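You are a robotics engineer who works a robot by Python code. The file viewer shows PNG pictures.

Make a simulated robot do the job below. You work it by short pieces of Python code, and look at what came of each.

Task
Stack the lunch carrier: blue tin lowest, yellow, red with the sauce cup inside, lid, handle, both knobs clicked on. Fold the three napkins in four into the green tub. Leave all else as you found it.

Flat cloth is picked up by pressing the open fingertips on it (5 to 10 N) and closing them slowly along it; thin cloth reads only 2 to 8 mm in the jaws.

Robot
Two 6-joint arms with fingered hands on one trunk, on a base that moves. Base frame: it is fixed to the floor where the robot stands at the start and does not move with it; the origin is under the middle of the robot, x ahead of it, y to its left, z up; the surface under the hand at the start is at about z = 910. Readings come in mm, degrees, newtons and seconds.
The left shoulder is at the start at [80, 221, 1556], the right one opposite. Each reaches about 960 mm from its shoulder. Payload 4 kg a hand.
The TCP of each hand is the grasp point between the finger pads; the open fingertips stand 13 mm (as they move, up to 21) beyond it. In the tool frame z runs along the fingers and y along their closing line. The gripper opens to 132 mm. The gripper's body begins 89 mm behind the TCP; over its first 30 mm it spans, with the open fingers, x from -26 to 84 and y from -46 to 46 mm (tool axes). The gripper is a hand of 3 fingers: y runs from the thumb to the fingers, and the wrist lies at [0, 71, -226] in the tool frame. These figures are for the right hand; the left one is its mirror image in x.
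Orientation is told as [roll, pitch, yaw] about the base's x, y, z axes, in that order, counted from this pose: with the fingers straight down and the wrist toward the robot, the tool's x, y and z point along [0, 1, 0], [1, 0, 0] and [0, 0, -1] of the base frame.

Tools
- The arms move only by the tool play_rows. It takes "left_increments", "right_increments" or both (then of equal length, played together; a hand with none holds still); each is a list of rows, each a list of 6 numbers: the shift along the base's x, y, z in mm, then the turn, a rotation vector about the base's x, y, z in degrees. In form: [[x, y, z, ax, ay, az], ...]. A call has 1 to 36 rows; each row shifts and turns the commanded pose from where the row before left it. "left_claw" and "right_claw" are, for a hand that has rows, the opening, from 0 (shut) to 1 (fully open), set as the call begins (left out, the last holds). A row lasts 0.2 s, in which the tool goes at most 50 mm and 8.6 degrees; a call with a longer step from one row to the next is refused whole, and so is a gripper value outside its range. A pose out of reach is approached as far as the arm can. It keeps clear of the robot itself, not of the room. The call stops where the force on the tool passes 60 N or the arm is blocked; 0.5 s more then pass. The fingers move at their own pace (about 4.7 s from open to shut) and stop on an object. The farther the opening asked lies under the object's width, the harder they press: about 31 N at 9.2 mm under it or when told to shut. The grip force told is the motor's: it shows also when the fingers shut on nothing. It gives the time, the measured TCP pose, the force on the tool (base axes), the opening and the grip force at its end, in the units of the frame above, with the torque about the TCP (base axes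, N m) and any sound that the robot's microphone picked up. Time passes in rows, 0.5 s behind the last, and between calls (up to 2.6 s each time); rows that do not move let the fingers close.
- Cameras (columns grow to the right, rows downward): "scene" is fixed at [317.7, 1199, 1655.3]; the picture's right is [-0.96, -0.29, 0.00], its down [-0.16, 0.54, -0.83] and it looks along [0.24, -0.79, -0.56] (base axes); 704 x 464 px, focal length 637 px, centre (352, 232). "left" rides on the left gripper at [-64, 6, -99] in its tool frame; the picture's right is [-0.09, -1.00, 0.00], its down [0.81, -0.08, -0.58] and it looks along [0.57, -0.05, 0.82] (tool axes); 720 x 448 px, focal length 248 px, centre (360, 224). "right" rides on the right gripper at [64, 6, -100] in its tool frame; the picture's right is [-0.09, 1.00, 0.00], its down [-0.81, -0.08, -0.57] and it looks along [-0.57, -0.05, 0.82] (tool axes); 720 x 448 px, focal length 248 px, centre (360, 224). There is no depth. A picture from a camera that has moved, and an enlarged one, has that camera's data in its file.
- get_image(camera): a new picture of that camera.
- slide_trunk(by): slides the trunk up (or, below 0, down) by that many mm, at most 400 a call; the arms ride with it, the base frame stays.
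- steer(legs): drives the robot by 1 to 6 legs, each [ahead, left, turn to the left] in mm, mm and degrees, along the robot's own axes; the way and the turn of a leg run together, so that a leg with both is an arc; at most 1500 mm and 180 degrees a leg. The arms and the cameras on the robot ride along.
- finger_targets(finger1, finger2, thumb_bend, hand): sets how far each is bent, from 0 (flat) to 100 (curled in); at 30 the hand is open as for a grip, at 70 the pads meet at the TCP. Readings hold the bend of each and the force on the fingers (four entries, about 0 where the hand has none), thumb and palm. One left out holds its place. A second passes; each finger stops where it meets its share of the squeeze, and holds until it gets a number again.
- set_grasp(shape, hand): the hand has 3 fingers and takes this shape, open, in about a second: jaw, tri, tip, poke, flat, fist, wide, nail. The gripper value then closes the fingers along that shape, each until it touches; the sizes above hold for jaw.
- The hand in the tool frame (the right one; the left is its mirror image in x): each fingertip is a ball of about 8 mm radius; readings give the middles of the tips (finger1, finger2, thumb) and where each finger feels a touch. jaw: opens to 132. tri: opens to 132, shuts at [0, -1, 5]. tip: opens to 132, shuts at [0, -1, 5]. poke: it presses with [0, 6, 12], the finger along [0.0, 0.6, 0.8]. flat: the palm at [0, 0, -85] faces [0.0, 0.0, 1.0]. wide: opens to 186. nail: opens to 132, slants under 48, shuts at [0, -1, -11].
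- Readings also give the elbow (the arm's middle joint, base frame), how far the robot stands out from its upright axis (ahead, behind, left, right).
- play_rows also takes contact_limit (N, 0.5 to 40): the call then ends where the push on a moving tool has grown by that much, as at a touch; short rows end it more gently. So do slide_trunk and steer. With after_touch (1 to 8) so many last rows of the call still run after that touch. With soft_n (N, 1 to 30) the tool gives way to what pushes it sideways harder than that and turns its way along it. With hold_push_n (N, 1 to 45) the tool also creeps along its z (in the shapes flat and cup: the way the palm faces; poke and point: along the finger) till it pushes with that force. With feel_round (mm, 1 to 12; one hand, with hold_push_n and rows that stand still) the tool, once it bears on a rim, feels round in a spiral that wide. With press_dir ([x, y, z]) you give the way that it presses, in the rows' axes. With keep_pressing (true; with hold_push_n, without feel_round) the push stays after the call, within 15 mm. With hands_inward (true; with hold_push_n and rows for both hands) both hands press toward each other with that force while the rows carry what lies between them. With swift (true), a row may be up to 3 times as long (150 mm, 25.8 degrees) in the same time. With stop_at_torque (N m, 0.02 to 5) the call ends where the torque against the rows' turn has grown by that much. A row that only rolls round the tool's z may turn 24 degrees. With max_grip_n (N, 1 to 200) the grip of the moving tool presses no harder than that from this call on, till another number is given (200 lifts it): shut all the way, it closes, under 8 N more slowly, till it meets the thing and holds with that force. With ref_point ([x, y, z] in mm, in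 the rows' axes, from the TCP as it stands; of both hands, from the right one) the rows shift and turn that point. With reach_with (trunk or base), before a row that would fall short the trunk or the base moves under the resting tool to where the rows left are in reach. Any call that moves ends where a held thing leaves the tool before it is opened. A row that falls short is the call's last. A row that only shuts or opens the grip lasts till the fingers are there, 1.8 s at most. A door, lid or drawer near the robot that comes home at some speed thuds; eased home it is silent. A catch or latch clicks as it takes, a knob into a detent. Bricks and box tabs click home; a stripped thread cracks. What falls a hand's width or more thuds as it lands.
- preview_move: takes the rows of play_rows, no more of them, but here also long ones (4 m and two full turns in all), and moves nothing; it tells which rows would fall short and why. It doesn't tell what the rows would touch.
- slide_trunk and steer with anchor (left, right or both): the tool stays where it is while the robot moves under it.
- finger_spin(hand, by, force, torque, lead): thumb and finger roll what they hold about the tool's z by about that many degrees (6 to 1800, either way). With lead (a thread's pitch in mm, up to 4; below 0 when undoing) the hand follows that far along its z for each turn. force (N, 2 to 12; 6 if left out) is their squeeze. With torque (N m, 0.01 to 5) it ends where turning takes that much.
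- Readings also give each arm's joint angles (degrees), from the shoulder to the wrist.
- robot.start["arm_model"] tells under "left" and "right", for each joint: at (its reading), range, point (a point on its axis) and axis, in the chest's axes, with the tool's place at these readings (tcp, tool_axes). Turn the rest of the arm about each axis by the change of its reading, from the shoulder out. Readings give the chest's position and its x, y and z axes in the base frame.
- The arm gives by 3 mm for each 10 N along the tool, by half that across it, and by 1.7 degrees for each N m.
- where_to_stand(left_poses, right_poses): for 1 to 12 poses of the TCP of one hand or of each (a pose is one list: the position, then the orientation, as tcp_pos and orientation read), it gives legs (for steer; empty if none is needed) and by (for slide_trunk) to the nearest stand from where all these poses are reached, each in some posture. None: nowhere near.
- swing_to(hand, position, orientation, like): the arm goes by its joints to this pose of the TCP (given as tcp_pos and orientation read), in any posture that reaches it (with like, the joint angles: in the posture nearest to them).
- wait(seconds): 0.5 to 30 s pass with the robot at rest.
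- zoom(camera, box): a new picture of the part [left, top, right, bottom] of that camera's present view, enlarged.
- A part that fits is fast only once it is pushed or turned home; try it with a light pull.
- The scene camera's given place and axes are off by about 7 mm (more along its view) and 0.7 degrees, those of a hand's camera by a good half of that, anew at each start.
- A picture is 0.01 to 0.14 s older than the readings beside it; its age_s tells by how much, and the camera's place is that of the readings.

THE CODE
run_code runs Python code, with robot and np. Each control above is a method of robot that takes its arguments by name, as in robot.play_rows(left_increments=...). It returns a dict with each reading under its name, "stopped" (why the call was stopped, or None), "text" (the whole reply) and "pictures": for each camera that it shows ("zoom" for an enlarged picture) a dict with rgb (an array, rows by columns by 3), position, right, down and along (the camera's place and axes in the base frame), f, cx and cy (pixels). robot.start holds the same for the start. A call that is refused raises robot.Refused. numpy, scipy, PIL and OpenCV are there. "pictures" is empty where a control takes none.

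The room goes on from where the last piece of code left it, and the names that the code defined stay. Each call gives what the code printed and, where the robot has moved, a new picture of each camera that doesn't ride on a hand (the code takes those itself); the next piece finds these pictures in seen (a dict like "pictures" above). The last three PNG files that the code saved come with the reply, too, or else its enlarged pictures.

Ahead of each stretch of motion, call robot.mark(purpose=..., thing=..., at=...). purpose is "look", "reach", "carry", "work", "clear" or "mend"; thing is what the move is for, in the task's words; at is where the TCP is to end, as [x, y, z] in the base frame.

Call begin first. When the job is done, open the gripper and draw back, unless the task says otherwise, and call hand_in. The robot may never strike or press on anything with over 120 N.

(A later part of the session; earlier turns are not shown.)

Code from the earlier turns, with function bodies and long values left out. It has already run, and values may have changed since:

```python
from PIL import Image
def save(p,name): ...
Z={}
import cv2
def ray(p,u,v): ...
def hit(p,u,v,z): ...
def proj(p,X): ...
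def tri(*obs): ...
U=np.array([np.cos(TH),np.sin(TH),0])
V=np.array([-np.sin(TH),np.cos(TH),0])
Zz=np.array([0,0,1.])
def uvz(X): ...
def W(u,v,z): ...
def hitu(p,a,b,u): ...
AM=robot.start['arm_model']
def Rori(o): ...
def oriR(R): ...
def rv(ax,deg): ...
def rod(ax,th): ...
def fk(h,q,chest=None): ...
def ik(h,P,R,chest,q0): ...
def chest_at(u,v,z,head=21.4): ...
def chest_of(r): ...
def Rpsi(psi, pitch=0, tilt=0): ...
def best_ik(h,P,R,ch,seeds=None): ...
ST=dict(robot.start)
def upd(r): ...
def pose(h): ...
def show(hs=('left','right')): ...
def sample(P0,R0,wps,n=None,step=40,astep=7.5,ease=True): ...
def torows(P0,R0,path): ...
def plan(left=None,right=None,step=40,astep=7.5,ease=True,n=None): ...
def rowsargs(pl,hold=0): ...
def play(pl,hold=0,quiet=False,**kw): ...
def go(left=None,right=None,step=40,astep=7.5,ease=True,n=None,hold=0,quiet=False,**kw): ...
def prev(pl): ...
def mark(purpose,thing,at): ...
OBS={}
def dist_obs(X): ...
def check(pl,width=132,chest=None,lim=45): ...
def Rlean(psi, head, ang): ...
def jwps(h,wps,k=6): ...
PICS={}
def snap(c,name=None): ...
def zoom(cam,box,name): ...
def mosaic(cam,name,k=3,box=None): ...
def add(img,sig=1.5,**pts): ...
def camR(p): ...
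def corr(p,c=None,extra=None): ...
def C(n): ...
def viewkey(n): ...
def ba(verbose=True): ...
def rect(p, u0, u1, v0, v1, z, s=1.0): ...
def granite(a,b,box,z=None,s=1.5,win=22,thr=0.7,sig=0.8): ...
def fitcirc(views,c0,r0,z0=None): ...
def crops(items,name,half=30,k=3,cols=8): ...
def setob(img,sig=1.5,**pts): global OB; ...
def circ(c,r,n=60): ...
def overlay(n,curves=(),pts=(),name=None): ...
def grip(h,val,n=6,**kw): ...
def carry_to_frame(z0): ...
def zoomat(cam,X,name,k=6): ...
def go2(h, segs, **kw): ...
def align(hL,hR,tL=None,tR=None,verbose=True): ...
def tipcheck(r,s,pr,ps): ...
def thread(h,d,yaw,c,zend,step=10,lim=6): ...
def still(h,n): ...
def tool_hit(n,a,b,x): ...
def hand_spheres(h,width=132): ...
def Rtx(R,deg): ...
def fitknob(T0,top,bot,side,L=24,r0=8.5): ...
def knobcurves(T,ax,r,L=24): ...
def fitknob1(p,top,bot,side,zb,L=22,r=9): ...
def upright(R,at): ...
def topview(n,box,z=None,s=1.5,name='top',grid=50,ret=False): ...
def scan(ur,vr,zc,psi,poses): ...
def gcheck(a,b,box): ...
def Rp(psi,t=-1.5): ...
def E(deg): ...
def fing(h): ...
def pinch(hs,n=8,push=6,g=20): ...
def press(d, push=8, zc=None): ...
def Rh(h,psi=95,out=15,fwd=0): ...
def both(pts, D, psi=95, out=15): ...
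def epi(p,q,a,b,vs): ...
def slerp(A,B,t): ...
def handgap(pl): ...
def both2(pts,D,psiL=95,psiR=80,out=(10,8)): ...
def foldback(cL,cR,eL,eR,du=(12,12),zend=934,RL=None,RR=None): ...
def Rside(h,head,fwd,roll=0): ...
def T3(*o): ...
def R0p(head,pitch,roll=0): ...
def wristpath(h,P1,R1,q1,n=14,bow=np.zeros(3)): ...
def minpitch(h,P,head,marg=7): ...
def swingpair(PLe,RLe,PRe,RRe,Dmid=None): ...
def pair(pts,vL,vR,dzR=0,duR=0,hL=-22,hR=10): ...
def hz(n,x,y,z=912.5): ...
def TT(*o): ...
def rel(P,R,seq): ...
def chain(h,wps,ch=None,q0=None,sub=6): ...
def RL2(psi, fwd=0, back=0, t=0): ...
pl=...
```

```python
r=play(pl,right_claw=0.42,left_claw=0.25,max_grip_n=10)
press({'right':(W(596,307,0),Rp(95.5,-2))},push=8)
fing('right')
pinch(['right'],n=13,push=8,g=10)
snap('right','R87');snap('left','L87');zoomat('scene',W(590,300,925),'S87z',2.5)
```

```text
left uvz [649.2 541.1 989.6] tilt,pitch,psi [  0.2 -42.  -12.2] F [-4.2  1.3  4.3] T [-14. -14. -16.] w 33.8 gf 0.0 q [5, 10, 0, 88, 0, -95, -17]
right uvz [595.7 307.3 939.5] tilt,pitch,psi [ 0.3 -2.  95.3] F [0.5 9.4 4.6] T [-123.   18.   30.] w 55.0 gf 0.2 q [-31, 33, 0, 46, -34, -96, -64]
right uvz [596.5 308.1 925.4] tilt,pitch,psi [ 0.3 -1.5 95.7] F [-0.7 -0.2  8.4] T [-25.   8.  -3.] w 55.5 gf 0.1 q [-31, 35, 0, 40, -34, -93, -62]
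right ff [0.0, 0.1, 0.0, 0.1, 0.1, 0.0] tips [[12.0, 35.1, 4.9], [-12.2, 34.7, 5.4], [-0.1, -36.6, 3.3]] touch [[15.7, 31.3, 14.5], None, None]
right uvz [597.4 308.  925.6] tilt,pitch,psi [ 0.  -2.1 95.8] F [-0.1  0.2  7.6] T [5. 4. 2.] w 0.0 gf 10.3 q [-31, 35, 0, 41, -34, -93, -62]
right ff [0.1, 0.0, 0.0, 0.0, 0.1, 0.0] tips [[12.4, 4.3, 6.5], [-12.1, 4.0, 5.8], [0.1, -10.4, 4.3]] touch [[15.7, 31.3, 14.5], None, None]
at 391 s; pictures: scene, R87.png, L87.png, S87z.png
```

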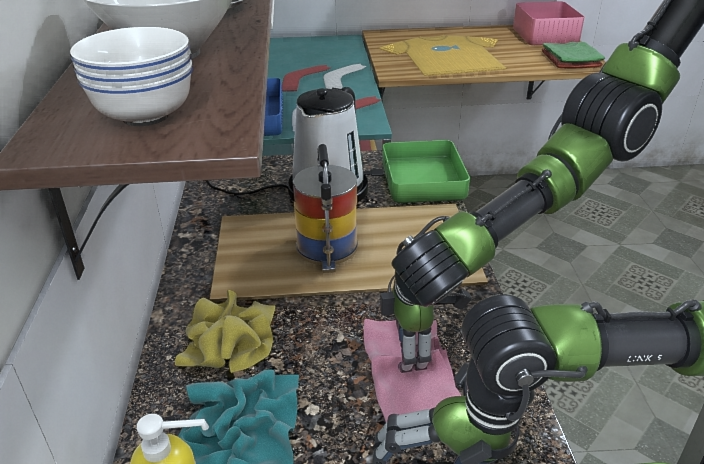

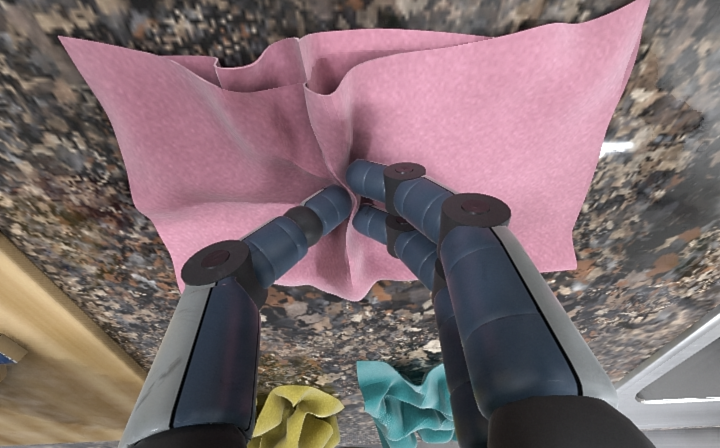

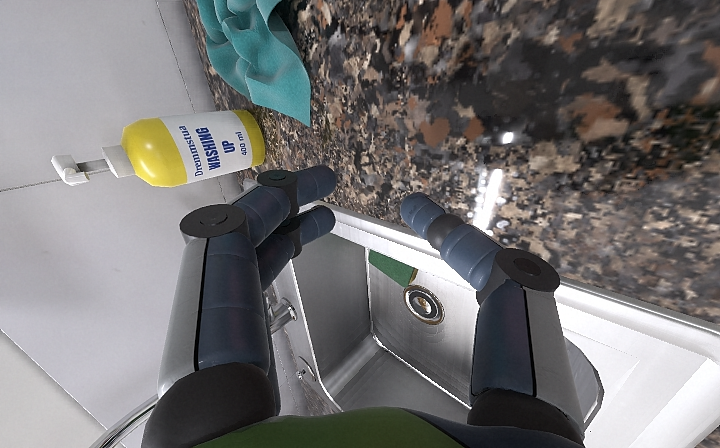

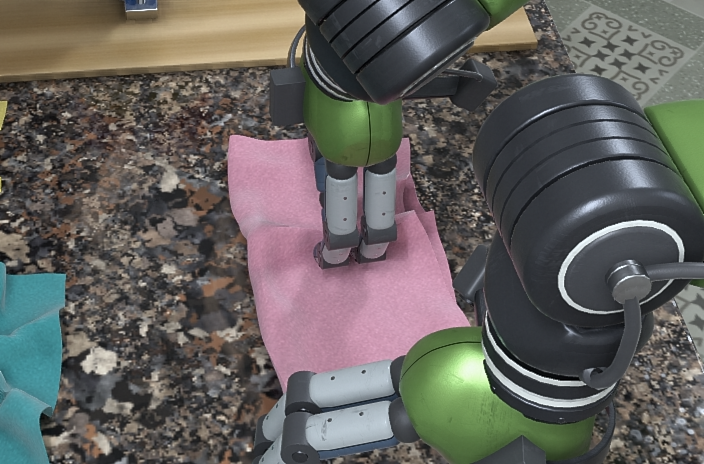

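```python
zoom('right',[200,0,520,200],'R87z');PICS['R87z']=Z['R87z']
mark('carry','pink napkin',W(596,307,1052))
r=go(right=[(W(597,308,975),RL2(95.5,0,4,-2))],step=10,hold=1);fing('right')
snap('right','R88');zoomat('scene',W(590,300,935),'S88z',3)
```

```text
right uvz [595.7 307.8 971.5] tilt,pitch,psi [-0.5 -5.9 95.4] F [ 0.1  0.1 -0.4] T [-1.  4. -2.] w 0.0 gf 9.9 q [-30, 29, 0, 59, -32, -101, -69]
right ff [0.1, 0.0, 0.0, 0.0, 0.0, 0.0] tips [[12.4, 4.3, 6.5], [-11.8, 2.3, 5.6], [-0.3, -10.0, 3.9]] touch [[15.7, 31.3, 14.5], None, None]
at 393 s; pictures: scene, R87z.png, R88.png, S88z.png
```

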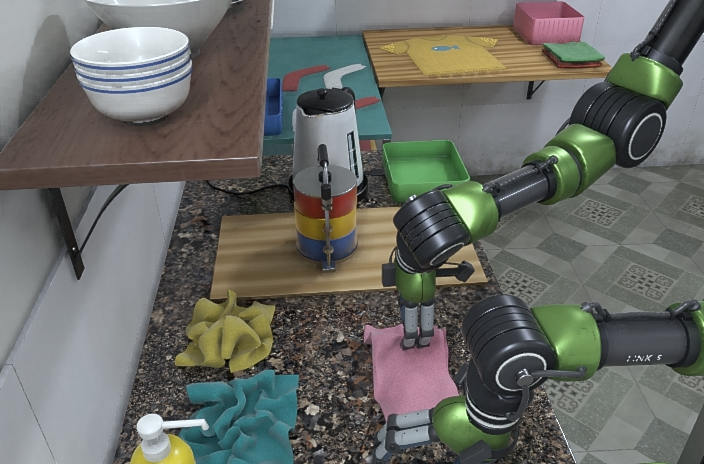

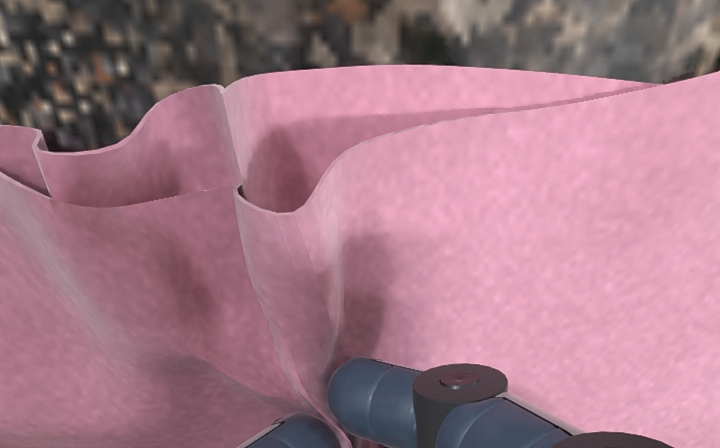

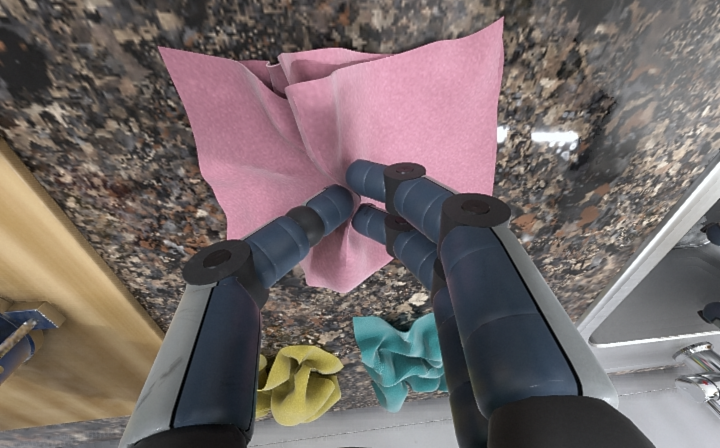

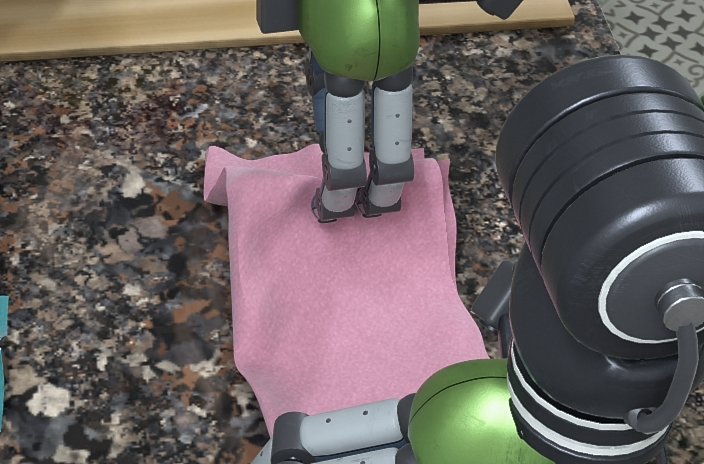

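```python
pl=plan(right=[(W(597,308,1020),RL2(95,2,9)),(W(595,290,1056),RL2(94,3,13))],step=14)
check(pl,0)
r=play(pl,hold=1);fing('right')
snap('right','R89');zoomat('scene',W(590,290,1000),'S89z',3);snap('left','L89')
```

```text
right 8 rows; joint margin 5 err 0.0 q [-26, 25, 0, 81, -28, -110, -77] {}
right uvz [ 595.1  289.8 1056.5] tilt,pitch,psi [ -3.8 -12.8  94.8] F [ 0.   0.6 -0.8] T [-10.   3.   0.] w 0.0 gf 9.8 q [-26, 24, 0, 82, -28, -111, -77]
right ff [0.1, 0.1, 0.0, 0.0, 0.0, 0.0] tips [[12.4, 4.3, 6.5], [-11.8, 2.3, 5.6], [-0.3, -10.0, 3.9]] touch [[15.7, 31.3, 14.5], None, None]
at 395 s; pictures: scene, R89.png, S89z.png, L89.png
```

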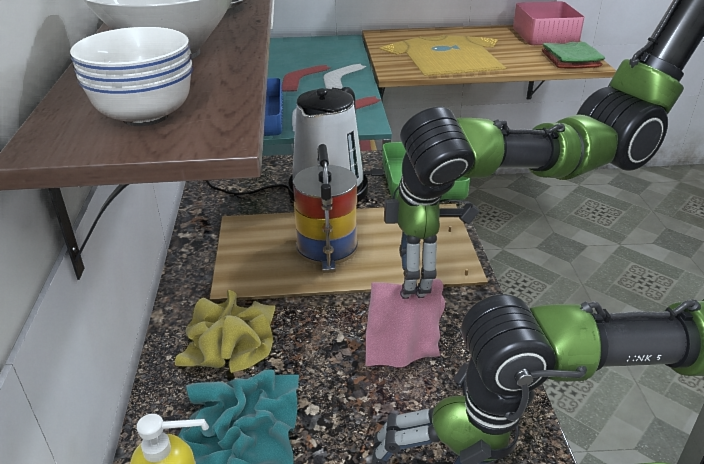

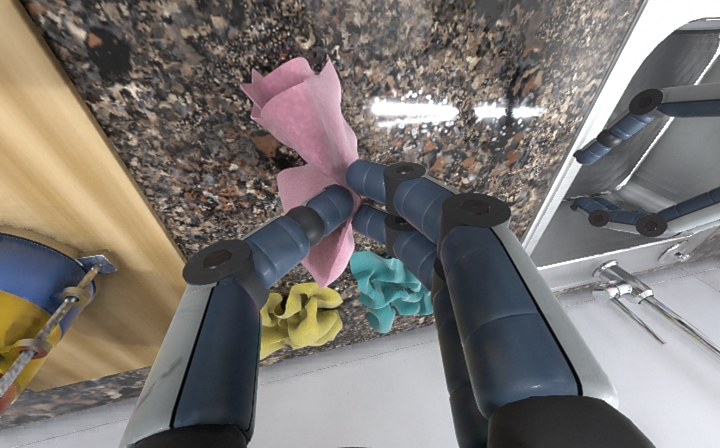

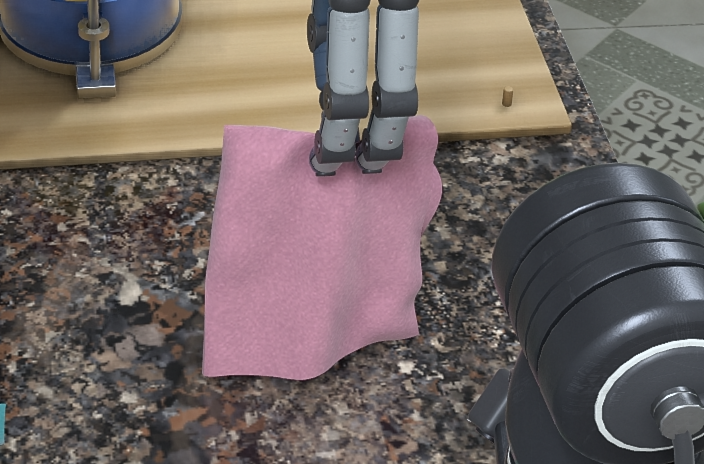

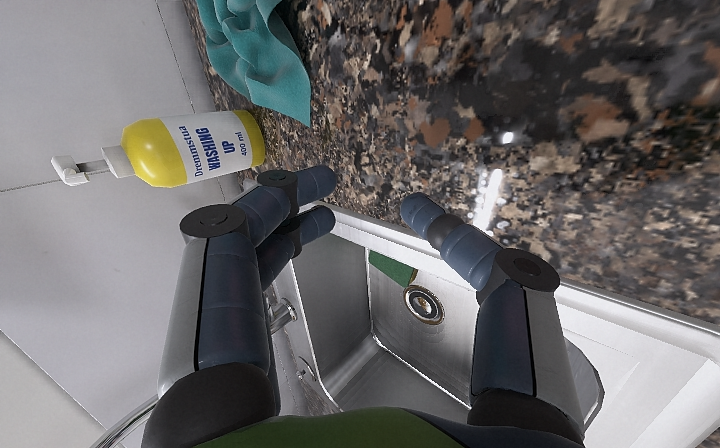

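```python
zoom('right',[200,40,400,165],'R89z');PICS['R89z']=Z['R89z']
zoom('right',[220,150,440,290],'R89y');PICS['R89y']=Z['R89y']
TT(('S89z',418,336),('R89',329,57))
TT(('S89z',223,125),('R89',330,287))
for p in [(203,376),(310,379),(418,336)]:
    for z in (935,945,955): print(p,hz('S89z',*p,z))
```

```text
[550.1 297.6 931.2] [3.3 3.3]
[ 651.7  271.5 1056.3] [2.5 2.5]
(203, 376) [667.5 317.9 935. ]
(203, 376) [668.4 327.4 945. ]
(203, 376) [669.3 336.9 955. ]
(310, 379) [614.  324.8 935. ]
(310, 379) [615.7 334.2 945. ]
(310, 379) [617.4 343.6 955. ]
(418, 336) [554.2 300.2 935. ]
(418, 336) [556.7 310.  945. ]
(418, 336) [559.3 319.7 955. ]
at 396 s; pictures: R89z.png, R89y.png
```

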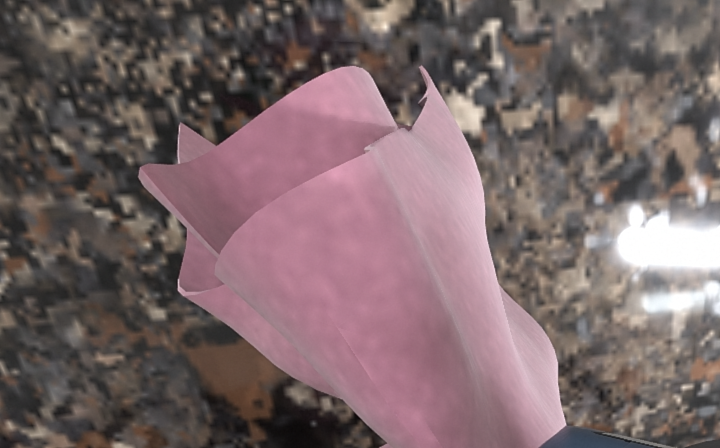

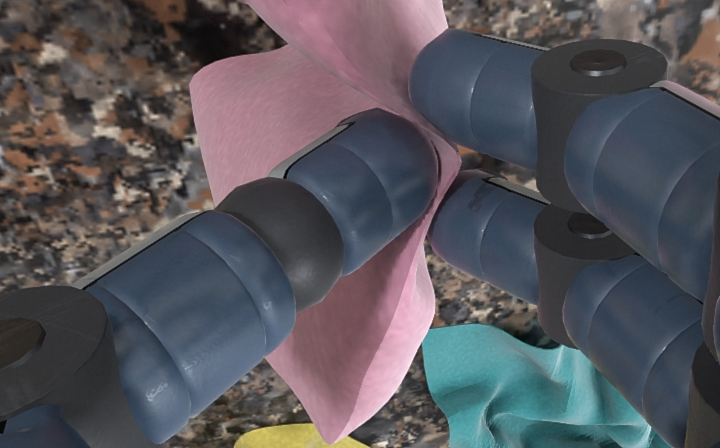

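```python
OBS.pop('tub',None)
OBS['tubN']=('box',(389,-175,910),(558,-171,961));OBS['tubF']=('box',(389,-371,910),(558,-367,961))
OBS['tubA']=('box',(389,-371,910),(393,-171,961));OBS['tubB']=('box',(554,-371,910),(558,-171,961))
def topath(h,segs): return go2(h,segs)
pl=go2('right',[([(W(585,240,1060),RL2(93,5,13))],22),([(W(560,130,1066),RL2(92,8,12)),(W(520,0,1069),RL2(90,6,10)),(W(478,-100,1068),RL2(90,2,10))],34),
  ([(W(467,-165,1060),RL2(90,0,12))],26),([(W(466,-225,1035),RL2(90,0,18)),(W(466,-275,1000),RL2(90,0,22))],20),([(W(466,-300,978),RL2(90,0,22)),(W(466,-314,955),RL2(90,0,20))],11)])
check(pl,0,lim=60);prev(pl)
```

```text
right 30 rows; joint margin 5 err 0.0 q [47, 28, 0, 59, -14, -72, -135] {'counter': (28, 29, 10), 'tubF': (12, 29, 11), 'tubA': (52, 29, 5)}
every row is in reach
right fingertips at the last pose, as now bent (base frame): [[535.0, -122.0, 951.0], [558.0, -114.0, 950.0], [551.0, -130.0, 948.0]]
at 396 s; pictures: scene
```

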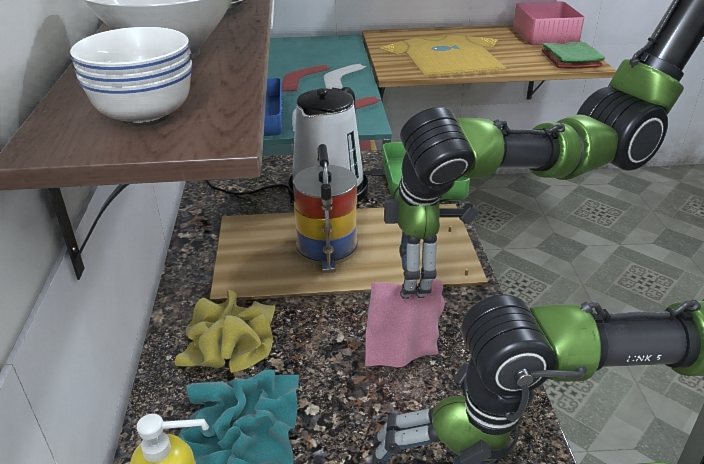

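```python
mark('carry','pink napkin',W(466,-314,955))
path=pl['right'];k=min(range(len(path)),key=lambda i:abs(uvz(path[i][0])[1]+235))
r=play({'right':path[:k+1]})
snap('right','R90');zoomat('scene',W(474,-240,980),'S90z',4)
```

```text
right uvz [ 466.3 -232.3 1031.2] tilt,pitch,psi [  0.1 -18.6  90. ] F [-1.   0.5  0.1] T [-11. -14.  -3.] w 0.0 gf 10.5 q [40, 17, 0, 89, -16, -91, -134]
at 402 s; pictures: scene, R90.png, S90z.png
```

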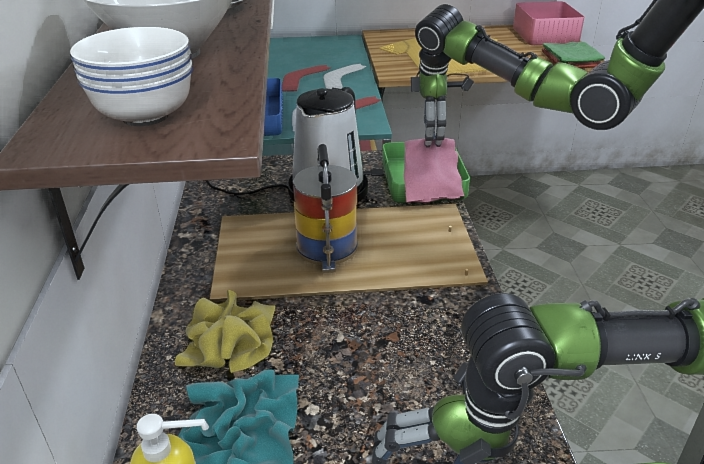

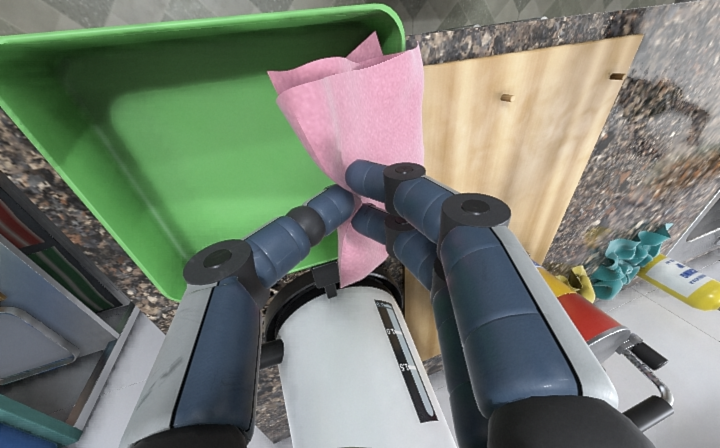

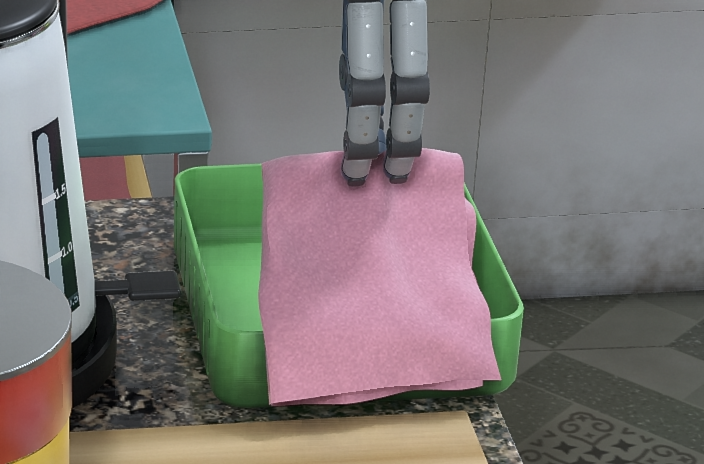

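```python
print(hz('S90z',270,404,935),hz('S90z',500,380,935))
pl=go2('right',[([(W(471,-275,1003),RL2(90,0,22))],16),([(W(473,-301,980),RL2(90,0,22)),(W(473,-316,955),RL2(90,0,20))],11)])
check(pl,0)
r=play(pl,hold=1)
snap('right','R91');zoomat('scene',W(474,-270,950),'S91z',5)
```

```text
[ 533.9 -139.7  935. ] [ 407.8 -151.7  935. ]
right 10 rows; joint margin 26 err 0.0 q [47, 29, 0, 58, -14, -72, -135] {'counter': (28, 9, 10), 'tubF': (10, 9, 11)}
right uvz [ 473.2 -315.4  955.9] tilt,pitch,psi [  0.  -20.3  90.1] F [-1.   0.8  0.5] T [-16. -13.  -4.] w 0.0 gf 10.4 q [47, 28, 0, 58, -14, -72, -135]
at 404 s; pictures: scene, R91.png, S91z.png
```

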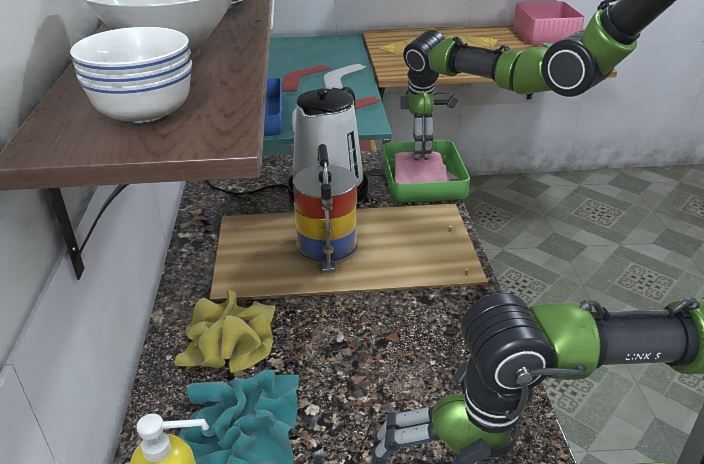

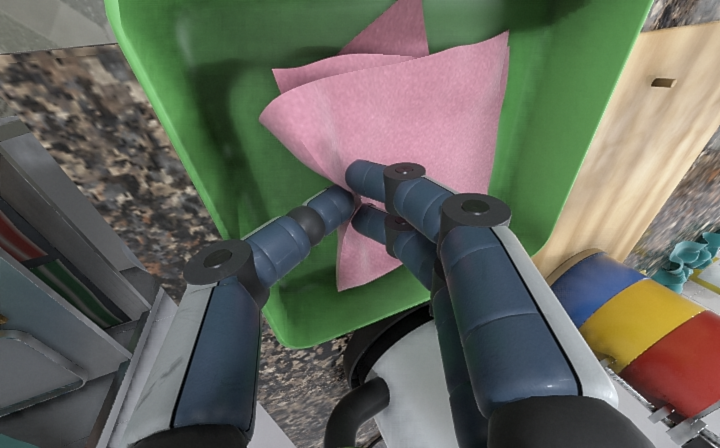

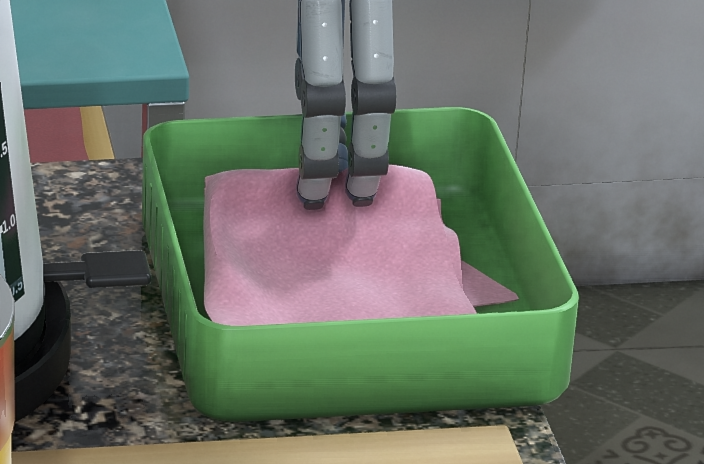

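```python
mosaic('right','R91m',3,(200,0,560,320));save(PICS['R91m'],'R91m.png')
print('stick corner',hz('S91z',518,298,915),hz('R91',421,-6,915))
print('top corner',hz('R91',510,32,918),hz('R91',510,32,925))
print('end edge',hz('R91',492,195,918))
print('lower end edge',hz('R91',428,54,915),'lower side edge',hz('R91',340,53,915),hz('S91z',463,263,915))
TT(('R91',273,69),('S91z',439,199));TT(('R91',260,119),('S91z',428,175));TT(('R91',338,291),('S91z',205,178))
```

```text
stick corner [ 395.3 -262.7  915. ] [ 397.  -260.5  915. ]
top corner [ 415.2 -205.9  918. ] [ 415.2 -213.2  925. ]
end edge [ 520.5 -190.7  918. ]
lower end edge [ 420.5 -255.1  915. ] lower side edge [ 415.6 -302.5  915. ] [ 413.7 -297.8  915. ]
[ 418.4 -335.   929.4] [0.3 0.3]
[ 428.3 -343.5  939.8] [5.3 5.3]
[ 532.2 -331.2  948.6] [0.2 0.2]
at 404 s; pictures: R91m.png
```

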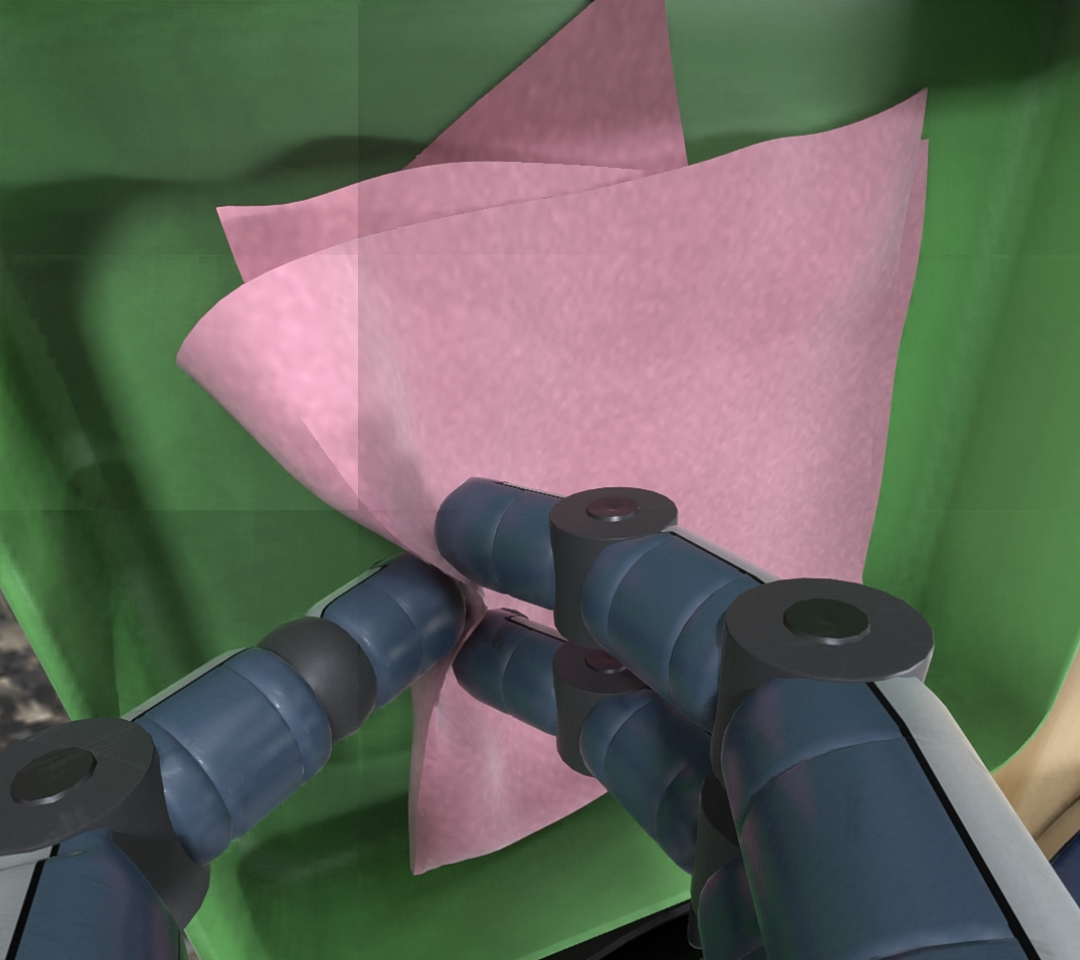

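```python
for n,p,T in [('R90',(377,32),W(466.3,-232.3,1031.2)),('R90',(420,47),W(466.3,-232.3,1031.2)),('R89',(250.5,75),W(595.1,289.8,1056.5)),('R89',(317,59),W(595.1,289.8,1056.5))]:
    print(n,p)
    for z in (930,940,950,960,970):
        X=hit(C(n),*p,z);print('  ',np.round(uvz(X)),round(np.linalg.norm(X-T)))
for n,p in [('R87',(59,37)),('R87',(646,0)),('R87',(576,270)),('R87',(178,292)),('R87',(305,85)),('R87',(303,38)),('R87',(357,300))]:
    print(n,p,hz(n,*p,915),hz(n,*p,930))
I=PICS['R90']['rgb'][0:220,230:470];Image.fromarray(cv2.resize(I,None,fx=4,fy=4,interpolation=cv2.INTER_CUBIC)).save('a.png')
```

```text
R90 (377, 32)
   [ 400. -177.  930.] 133
   [ 400. -181.  940.] 123
   [ 401. -185.  950.] 114
   [ 401. -190.  960.] 105
   [ 402. -194.  970.] 97
R90 (420, 47)
   [ 411. -144.  930.] 145
   [ 411. -150.  940.] 135
   [ 411. -156.  950.] 124
   [ 411. -162.  960.] 115
   [ 411. -167.  970.] 105
R89 (250.5, 75)
   [556. 241. 930.] 141
   [555. 243. 940.] 132
   [554. 244. 950.] 123
   [553. 245. 960.] 114
   [552. 247. 970.] 106
R89 (317, 59)
   [548. 290. 930.] 135
   [547. 289. 940.] 126
   [546. 288. 950.] 117
   [546. 287. 960.] 108
   [545. 286. 970.] 100
R87 (59, 37) [535.8 208.2 915. ] [536.3 221.6 930. ]
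R87 (646, 0) [524.8 406.2 915. ] [526.8 392.2 930. ]
R87 (576, 270) [654.5 449.2 915. ] [638.5 429.3 930. ]
R87 (178, 292) [665.  194.6 915. ] [647.5 209.9 930. ]
R87 (305, 85) [550.  288.6 915. ] [548.5 290.9 930. ]
R87 (303, 38) [535.7 289.7 915. ] [536.1 291.8 930. ]
R87 (357, 300) [678.1 308.  915. ] [658.8 307.6 930. ]
at 404 s; pictures: a.png
```

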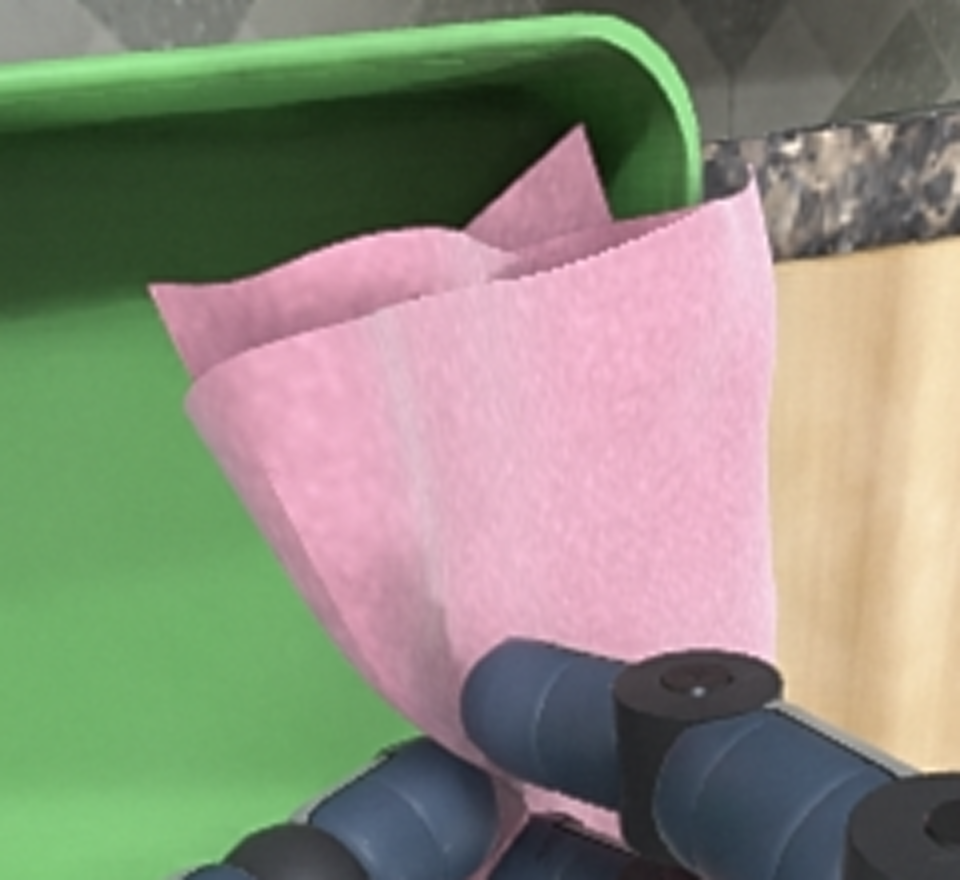

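```python
mark('mend','pink napkin',W(472,-420,1052))
pl=plan(right=[(W(473,-325,1010),RL2(90,0,14)),(W(473,-345,1075),RL2(90,0,8)),(W(472,-385,1100),RL2(90,0,4)),(W(472,-424,1085),RL2(90,0,2)),(W(472,-424,1054),RL2(90,0,0))],step=22)
check(pl,0);prev(pl)
P2=[(W(472,-369,1044),RL2(90,0,-2)),(W(472,-335,1035),RL2(90,0,-5)),(W(472,-305,1010),RL2(90,0,-8)),(W(472,-288,980),RL2(90,0,-8)),(W(472,-275,950),RL2(90,0,-8)),(W(472,-255,939),RL2(90,0,-8)),(W(472,-226,938),RL2(90,0,-8))]
q=chain('right',[pl['right'][-1]]+P2)
```

```text
right 13 rows; joint margin 31 err 0.0 q [49, 31, 0, 68, -27, -69, -136] {'counter': (40, 0, 10), 'tubF': (15, 0, 11)}
every row is in reach
right fingertips at the last pose, as now bent (base frame): [[581.0, -223.0, 1048.0], [604.0, -216.0, 1048.0], [597.0, -232.0, 1050.0]]
[ 472. -424. 1054.] marg 36 err 0.0 [49, 31, 0, 68, -27, -69, -136]
[ 472. -369. 1044.] marg 36 err 0.0 [44, 23, 0, 79, -30, -72, -133]
[ 472. -335. 1035.] marg 39 err 0.0 [40, 18, 0, 84, -34, -73, -129]
[ 472. -305. 1010.] marg 43 err 0.0 [37, 14, 0, 86, -39, -70, -123]
[ 472. -288.  980.] marg 45 err 0.0 [35, 12, 0, 83, -41, -68, -119]
[ 472. -275.  950.] marg 47 err 0.0 [33, 11, 0, 79, -43, -65, -115]
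[ 472. -255.  939.] marg 49 err 0.0 [31, 9, 0, 79, -44, -66, -112]
[ 472. -226.  938.] marg 46 err 0.0 [28, 7, 0, 82, -45, -69, -110]
at 404 s; pictures: scene
```

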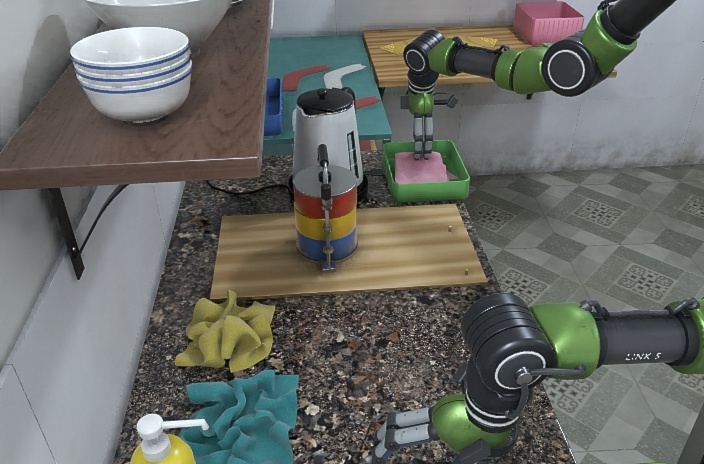

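```python
r=play(pl,hold=2)
snap('right','R92');zoomat('scene',W(474,-400,990),'S92z',5)
```

```text
right uvz [ 471.5 -423.9 1053.3] tilt,pitch,psi [ 0.1  0.1 89.8] F [ 0.  -0.4  0.7] T [7. 1. 2.] w 0.0 gf 10.4 q [49, 31, 0, 69, -27, -69, -137]
at 407 s; pictures: scene, R92.png, S92z.png
```

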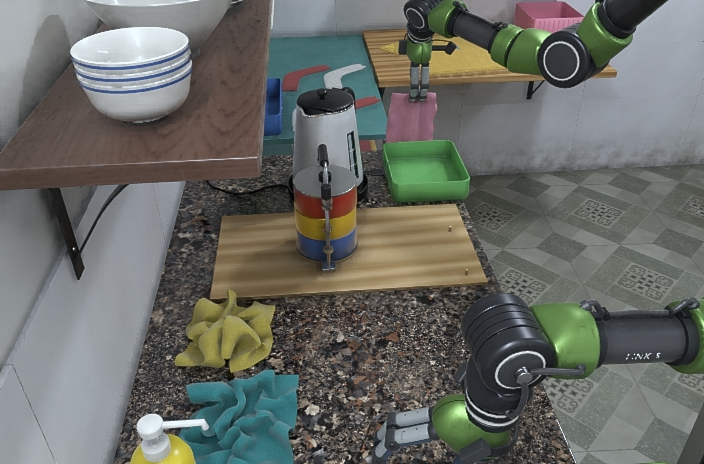

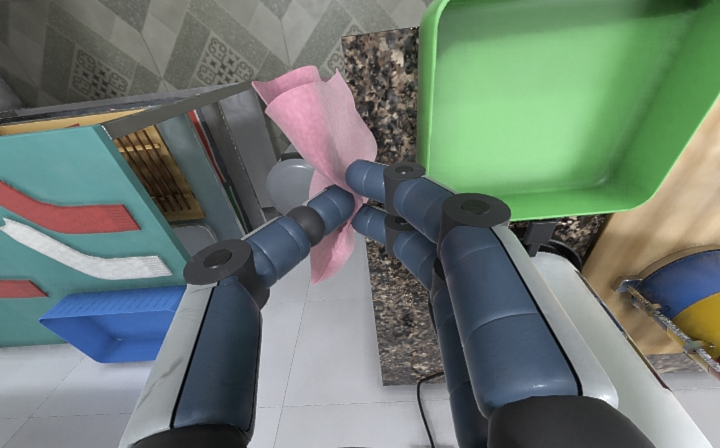

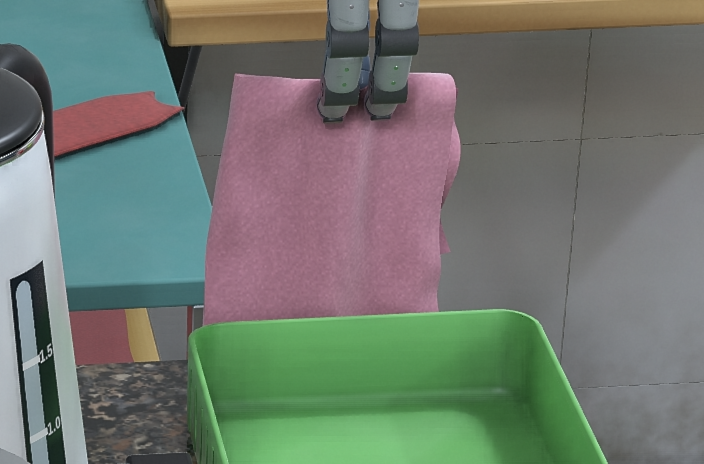

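```python
zoom('right',[220,40,400,150],'R92z');PICS['R92z']=Z['R92z']
mark('carry','pink napkin',W(470,-226,938))
P2=[(W(471,-372,1043),RL2(90,0,-2)),(W(470,-337,1032),RL2(90,0,-5)),(W(470,-308,1007),RL2(90,0,-8)),(W(470,-290,978),RL2(90,0,-8))]
pl=plan(right=P2,step=18);check(pl,0)
r=play(pl,hold=1)
snap('right','R93');zoomat('scene',W(474,-320,960),'S93z',5)
```

```text
right 11 rows; joint margin 36 err 0.0 q [35, 12, 0, 83, -41, -68, -119] {}
right uvz [ 469.9 -289.9  977.9] tilt,pitch,psi [-0.2  8.2 90. ] F [ 1.5 -0.7 -0.1] T [ 8. 23. -4.] w 0.0 gf 10.2 q [36, 11, 0, 84, -41, -67, -119]
at 412 s; pictures: scene, R92z.png, R93.png, S93z.png
```

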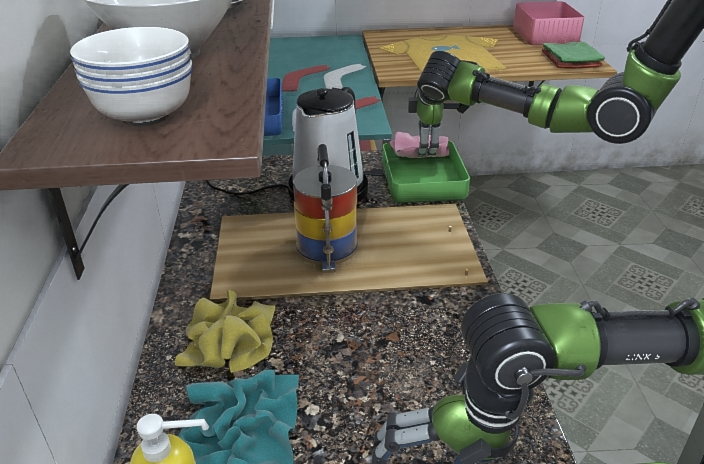

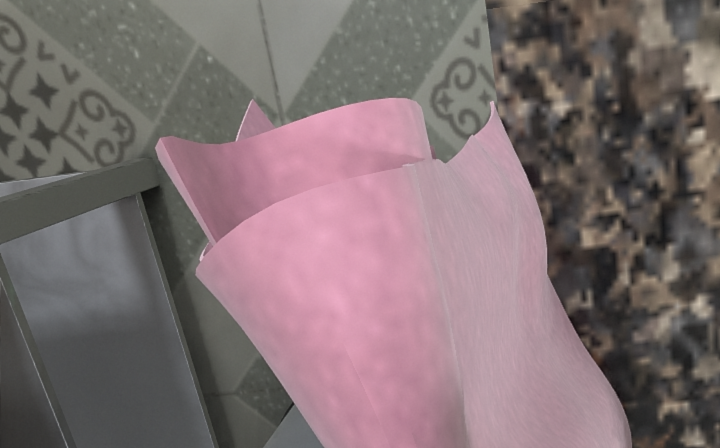

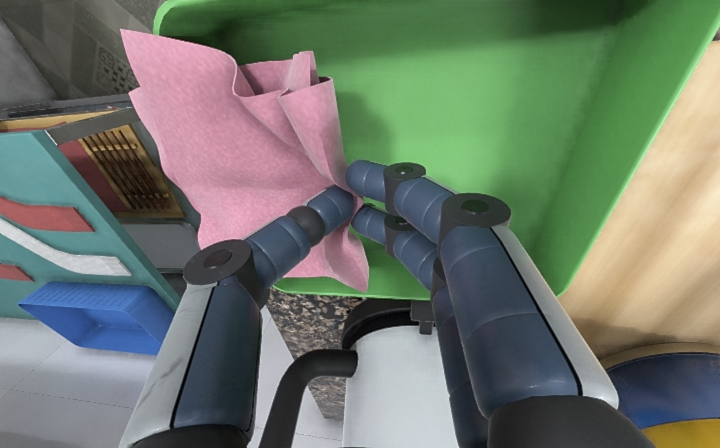

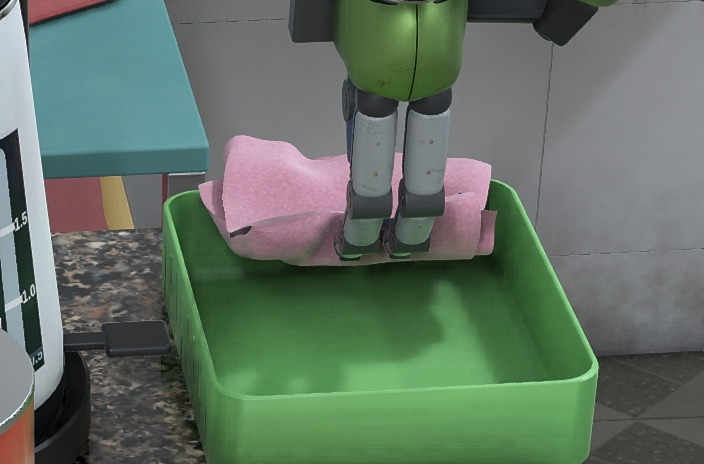

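```python
pl=plan(right=[(W(471,-274,951),RL2(90,0,-8)),(W(472,-254,939),RL2(90,0,-8)),(W(472,-224,938),RL2(90,0,-8))],step=12);check(pl,0)
r=play(pl,hold=1)
snap('right','R94');zoomat('scene',W(474,-270,950),'S94z',5)
```

```text
right 9 rows; joint margin 46 err 0.0 q [28, 7, 0, 82, -45, -69, -109] {'counter': (12, 8, 5), 'tubN': (8, 8, 7)}
right uvz [ 471.6 -223.7  938.4] tilt,pitch,psi [-0.2  8.3 90. ] F [ 0.6 -0.7  0.5] T [12.  5. -1.] w 0.0 gf 9.7 q [28, 6, 0, 83, -45, -68, -110]
at 415 s; pictures: scene, R94.png, S94z.png
```

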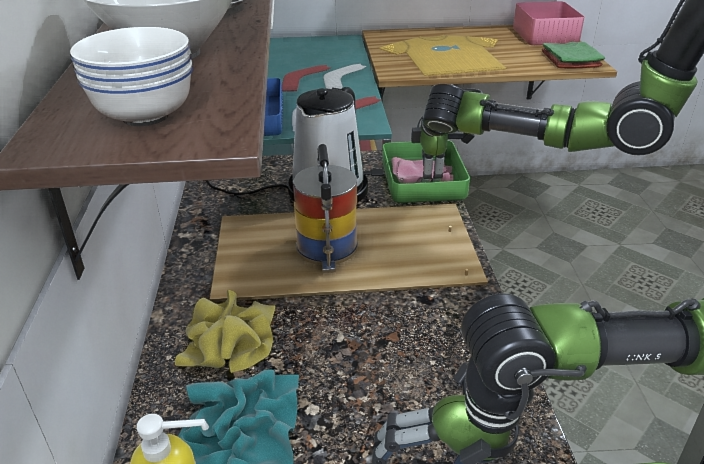

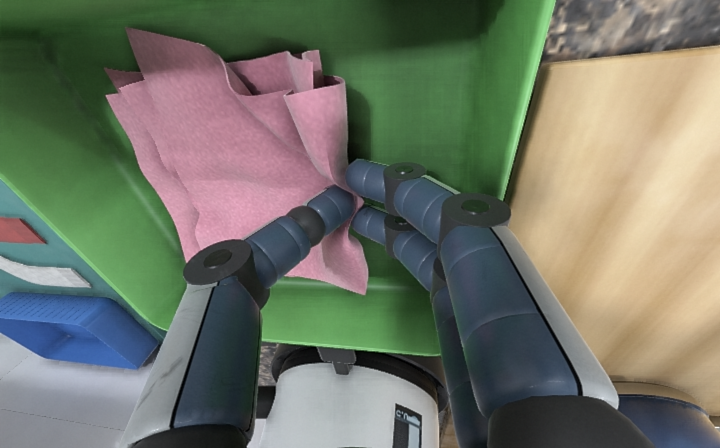

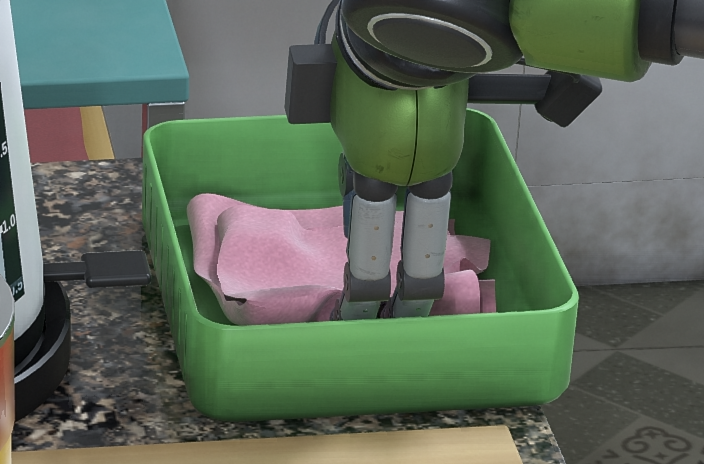

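```python
mosaic('right','R94m',3,(80,10,420,310));save(PICS['R94m'],'R94m.png')
for p in [(127,28),(105,68),(106,96),(225,62),(318,50),(345,80),(366,294)]:
    print(p,hz('R94',*p,916),hz('R94',*p,928))
TT(('R94',366,294),('S94z',225,297));TT(('R94',318,50),('S94z',495,281));TT(('R94',345,80),('S94z',478,272))
```

```text
(127, 28) [ 397.  -317.6  916. ] [ 398.6 -305.9  928. ]
(105, 68) [ 409.4 -339.5  916. ] [ 409.8 -325.6  928. ]
(106, 96) [ 420.4 -348.3  916. ] [ 419.7 -333.5  928. ]
(225, 62) [ 412.6 -278.6  916. ] [ 412.6 -270.9  928. ]
(318, 50) [ 412.3 -236.8  916. ] [ 412.4 -233.4  928. ]
(345, 80) [ 423.6 -227.3  916. ] [ 422.5 -224.8  928. ]
(366, 294) [ 562.6 -230.1  916. ] [ 547.4 -227.3  928. ]
[ 535.8 -226.6  940.8] [3.3 3.3]
[ 413.9 -229.5  943.4] [1.5 1.5]
[ 422.9 -220.7  952.8] [2.8 2.8]
at 415 s; pictures: R94m.png
```

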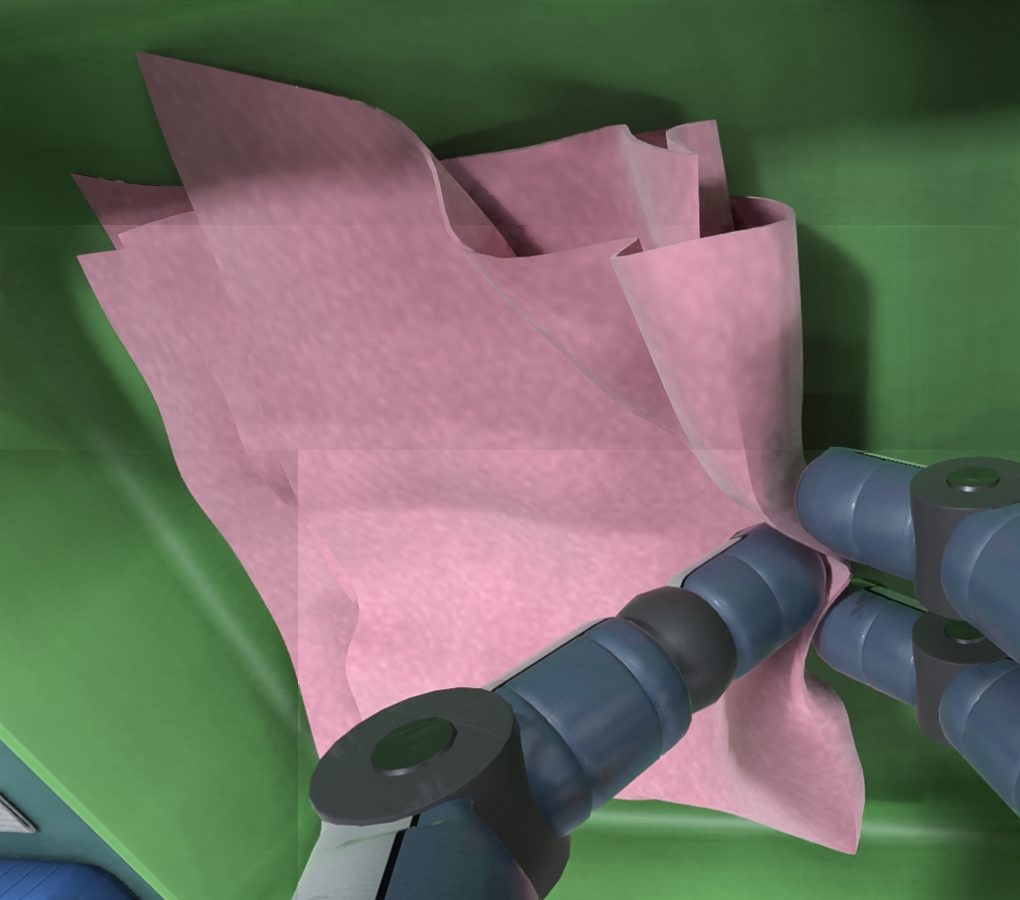

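```python
mark('clear','pink napkin',W(480,-170,1030))
seq=[(-224,938.5,-8),(-224,939,-7),(-223,940,-4),(-221,942,1),(-216,946,7),(-210,952,13),(-205,960,18),(-200,970,21),(-192,986,21),(-182,1008,18),(-172,1030,15)]
pl={'right':[(W(472+max(0,i-8)*3,v,z),RL2(90,0,b)) for i,(v,z,b) in enumerate(seq)]}
check(pl,17)
r=play(pl,right_claw=0.125,hold=1)
snap('right','R95');zoomat('scene',W(474,-270,950),'S95z',5)
```

```text
right 11 rows; joint margin 22 err 0.0 q [32, 12, 0, 96, -21, -93, -126] {'counter': (11, 0, 0), 'tubN': (4, 7, 5)}
right uvz [ 478.2 -172.  1029.9] tilt,pitch,psi [  0.  -15.5  89.9] F [-1.  -0.1 -0.5] T [  3. -15.  -3.] w 17.0 gf 0.1 q [32, 11, 0, 96, -20, -93, -127]
at 417 s; pictures: scene, R95.png, S95z.png
```

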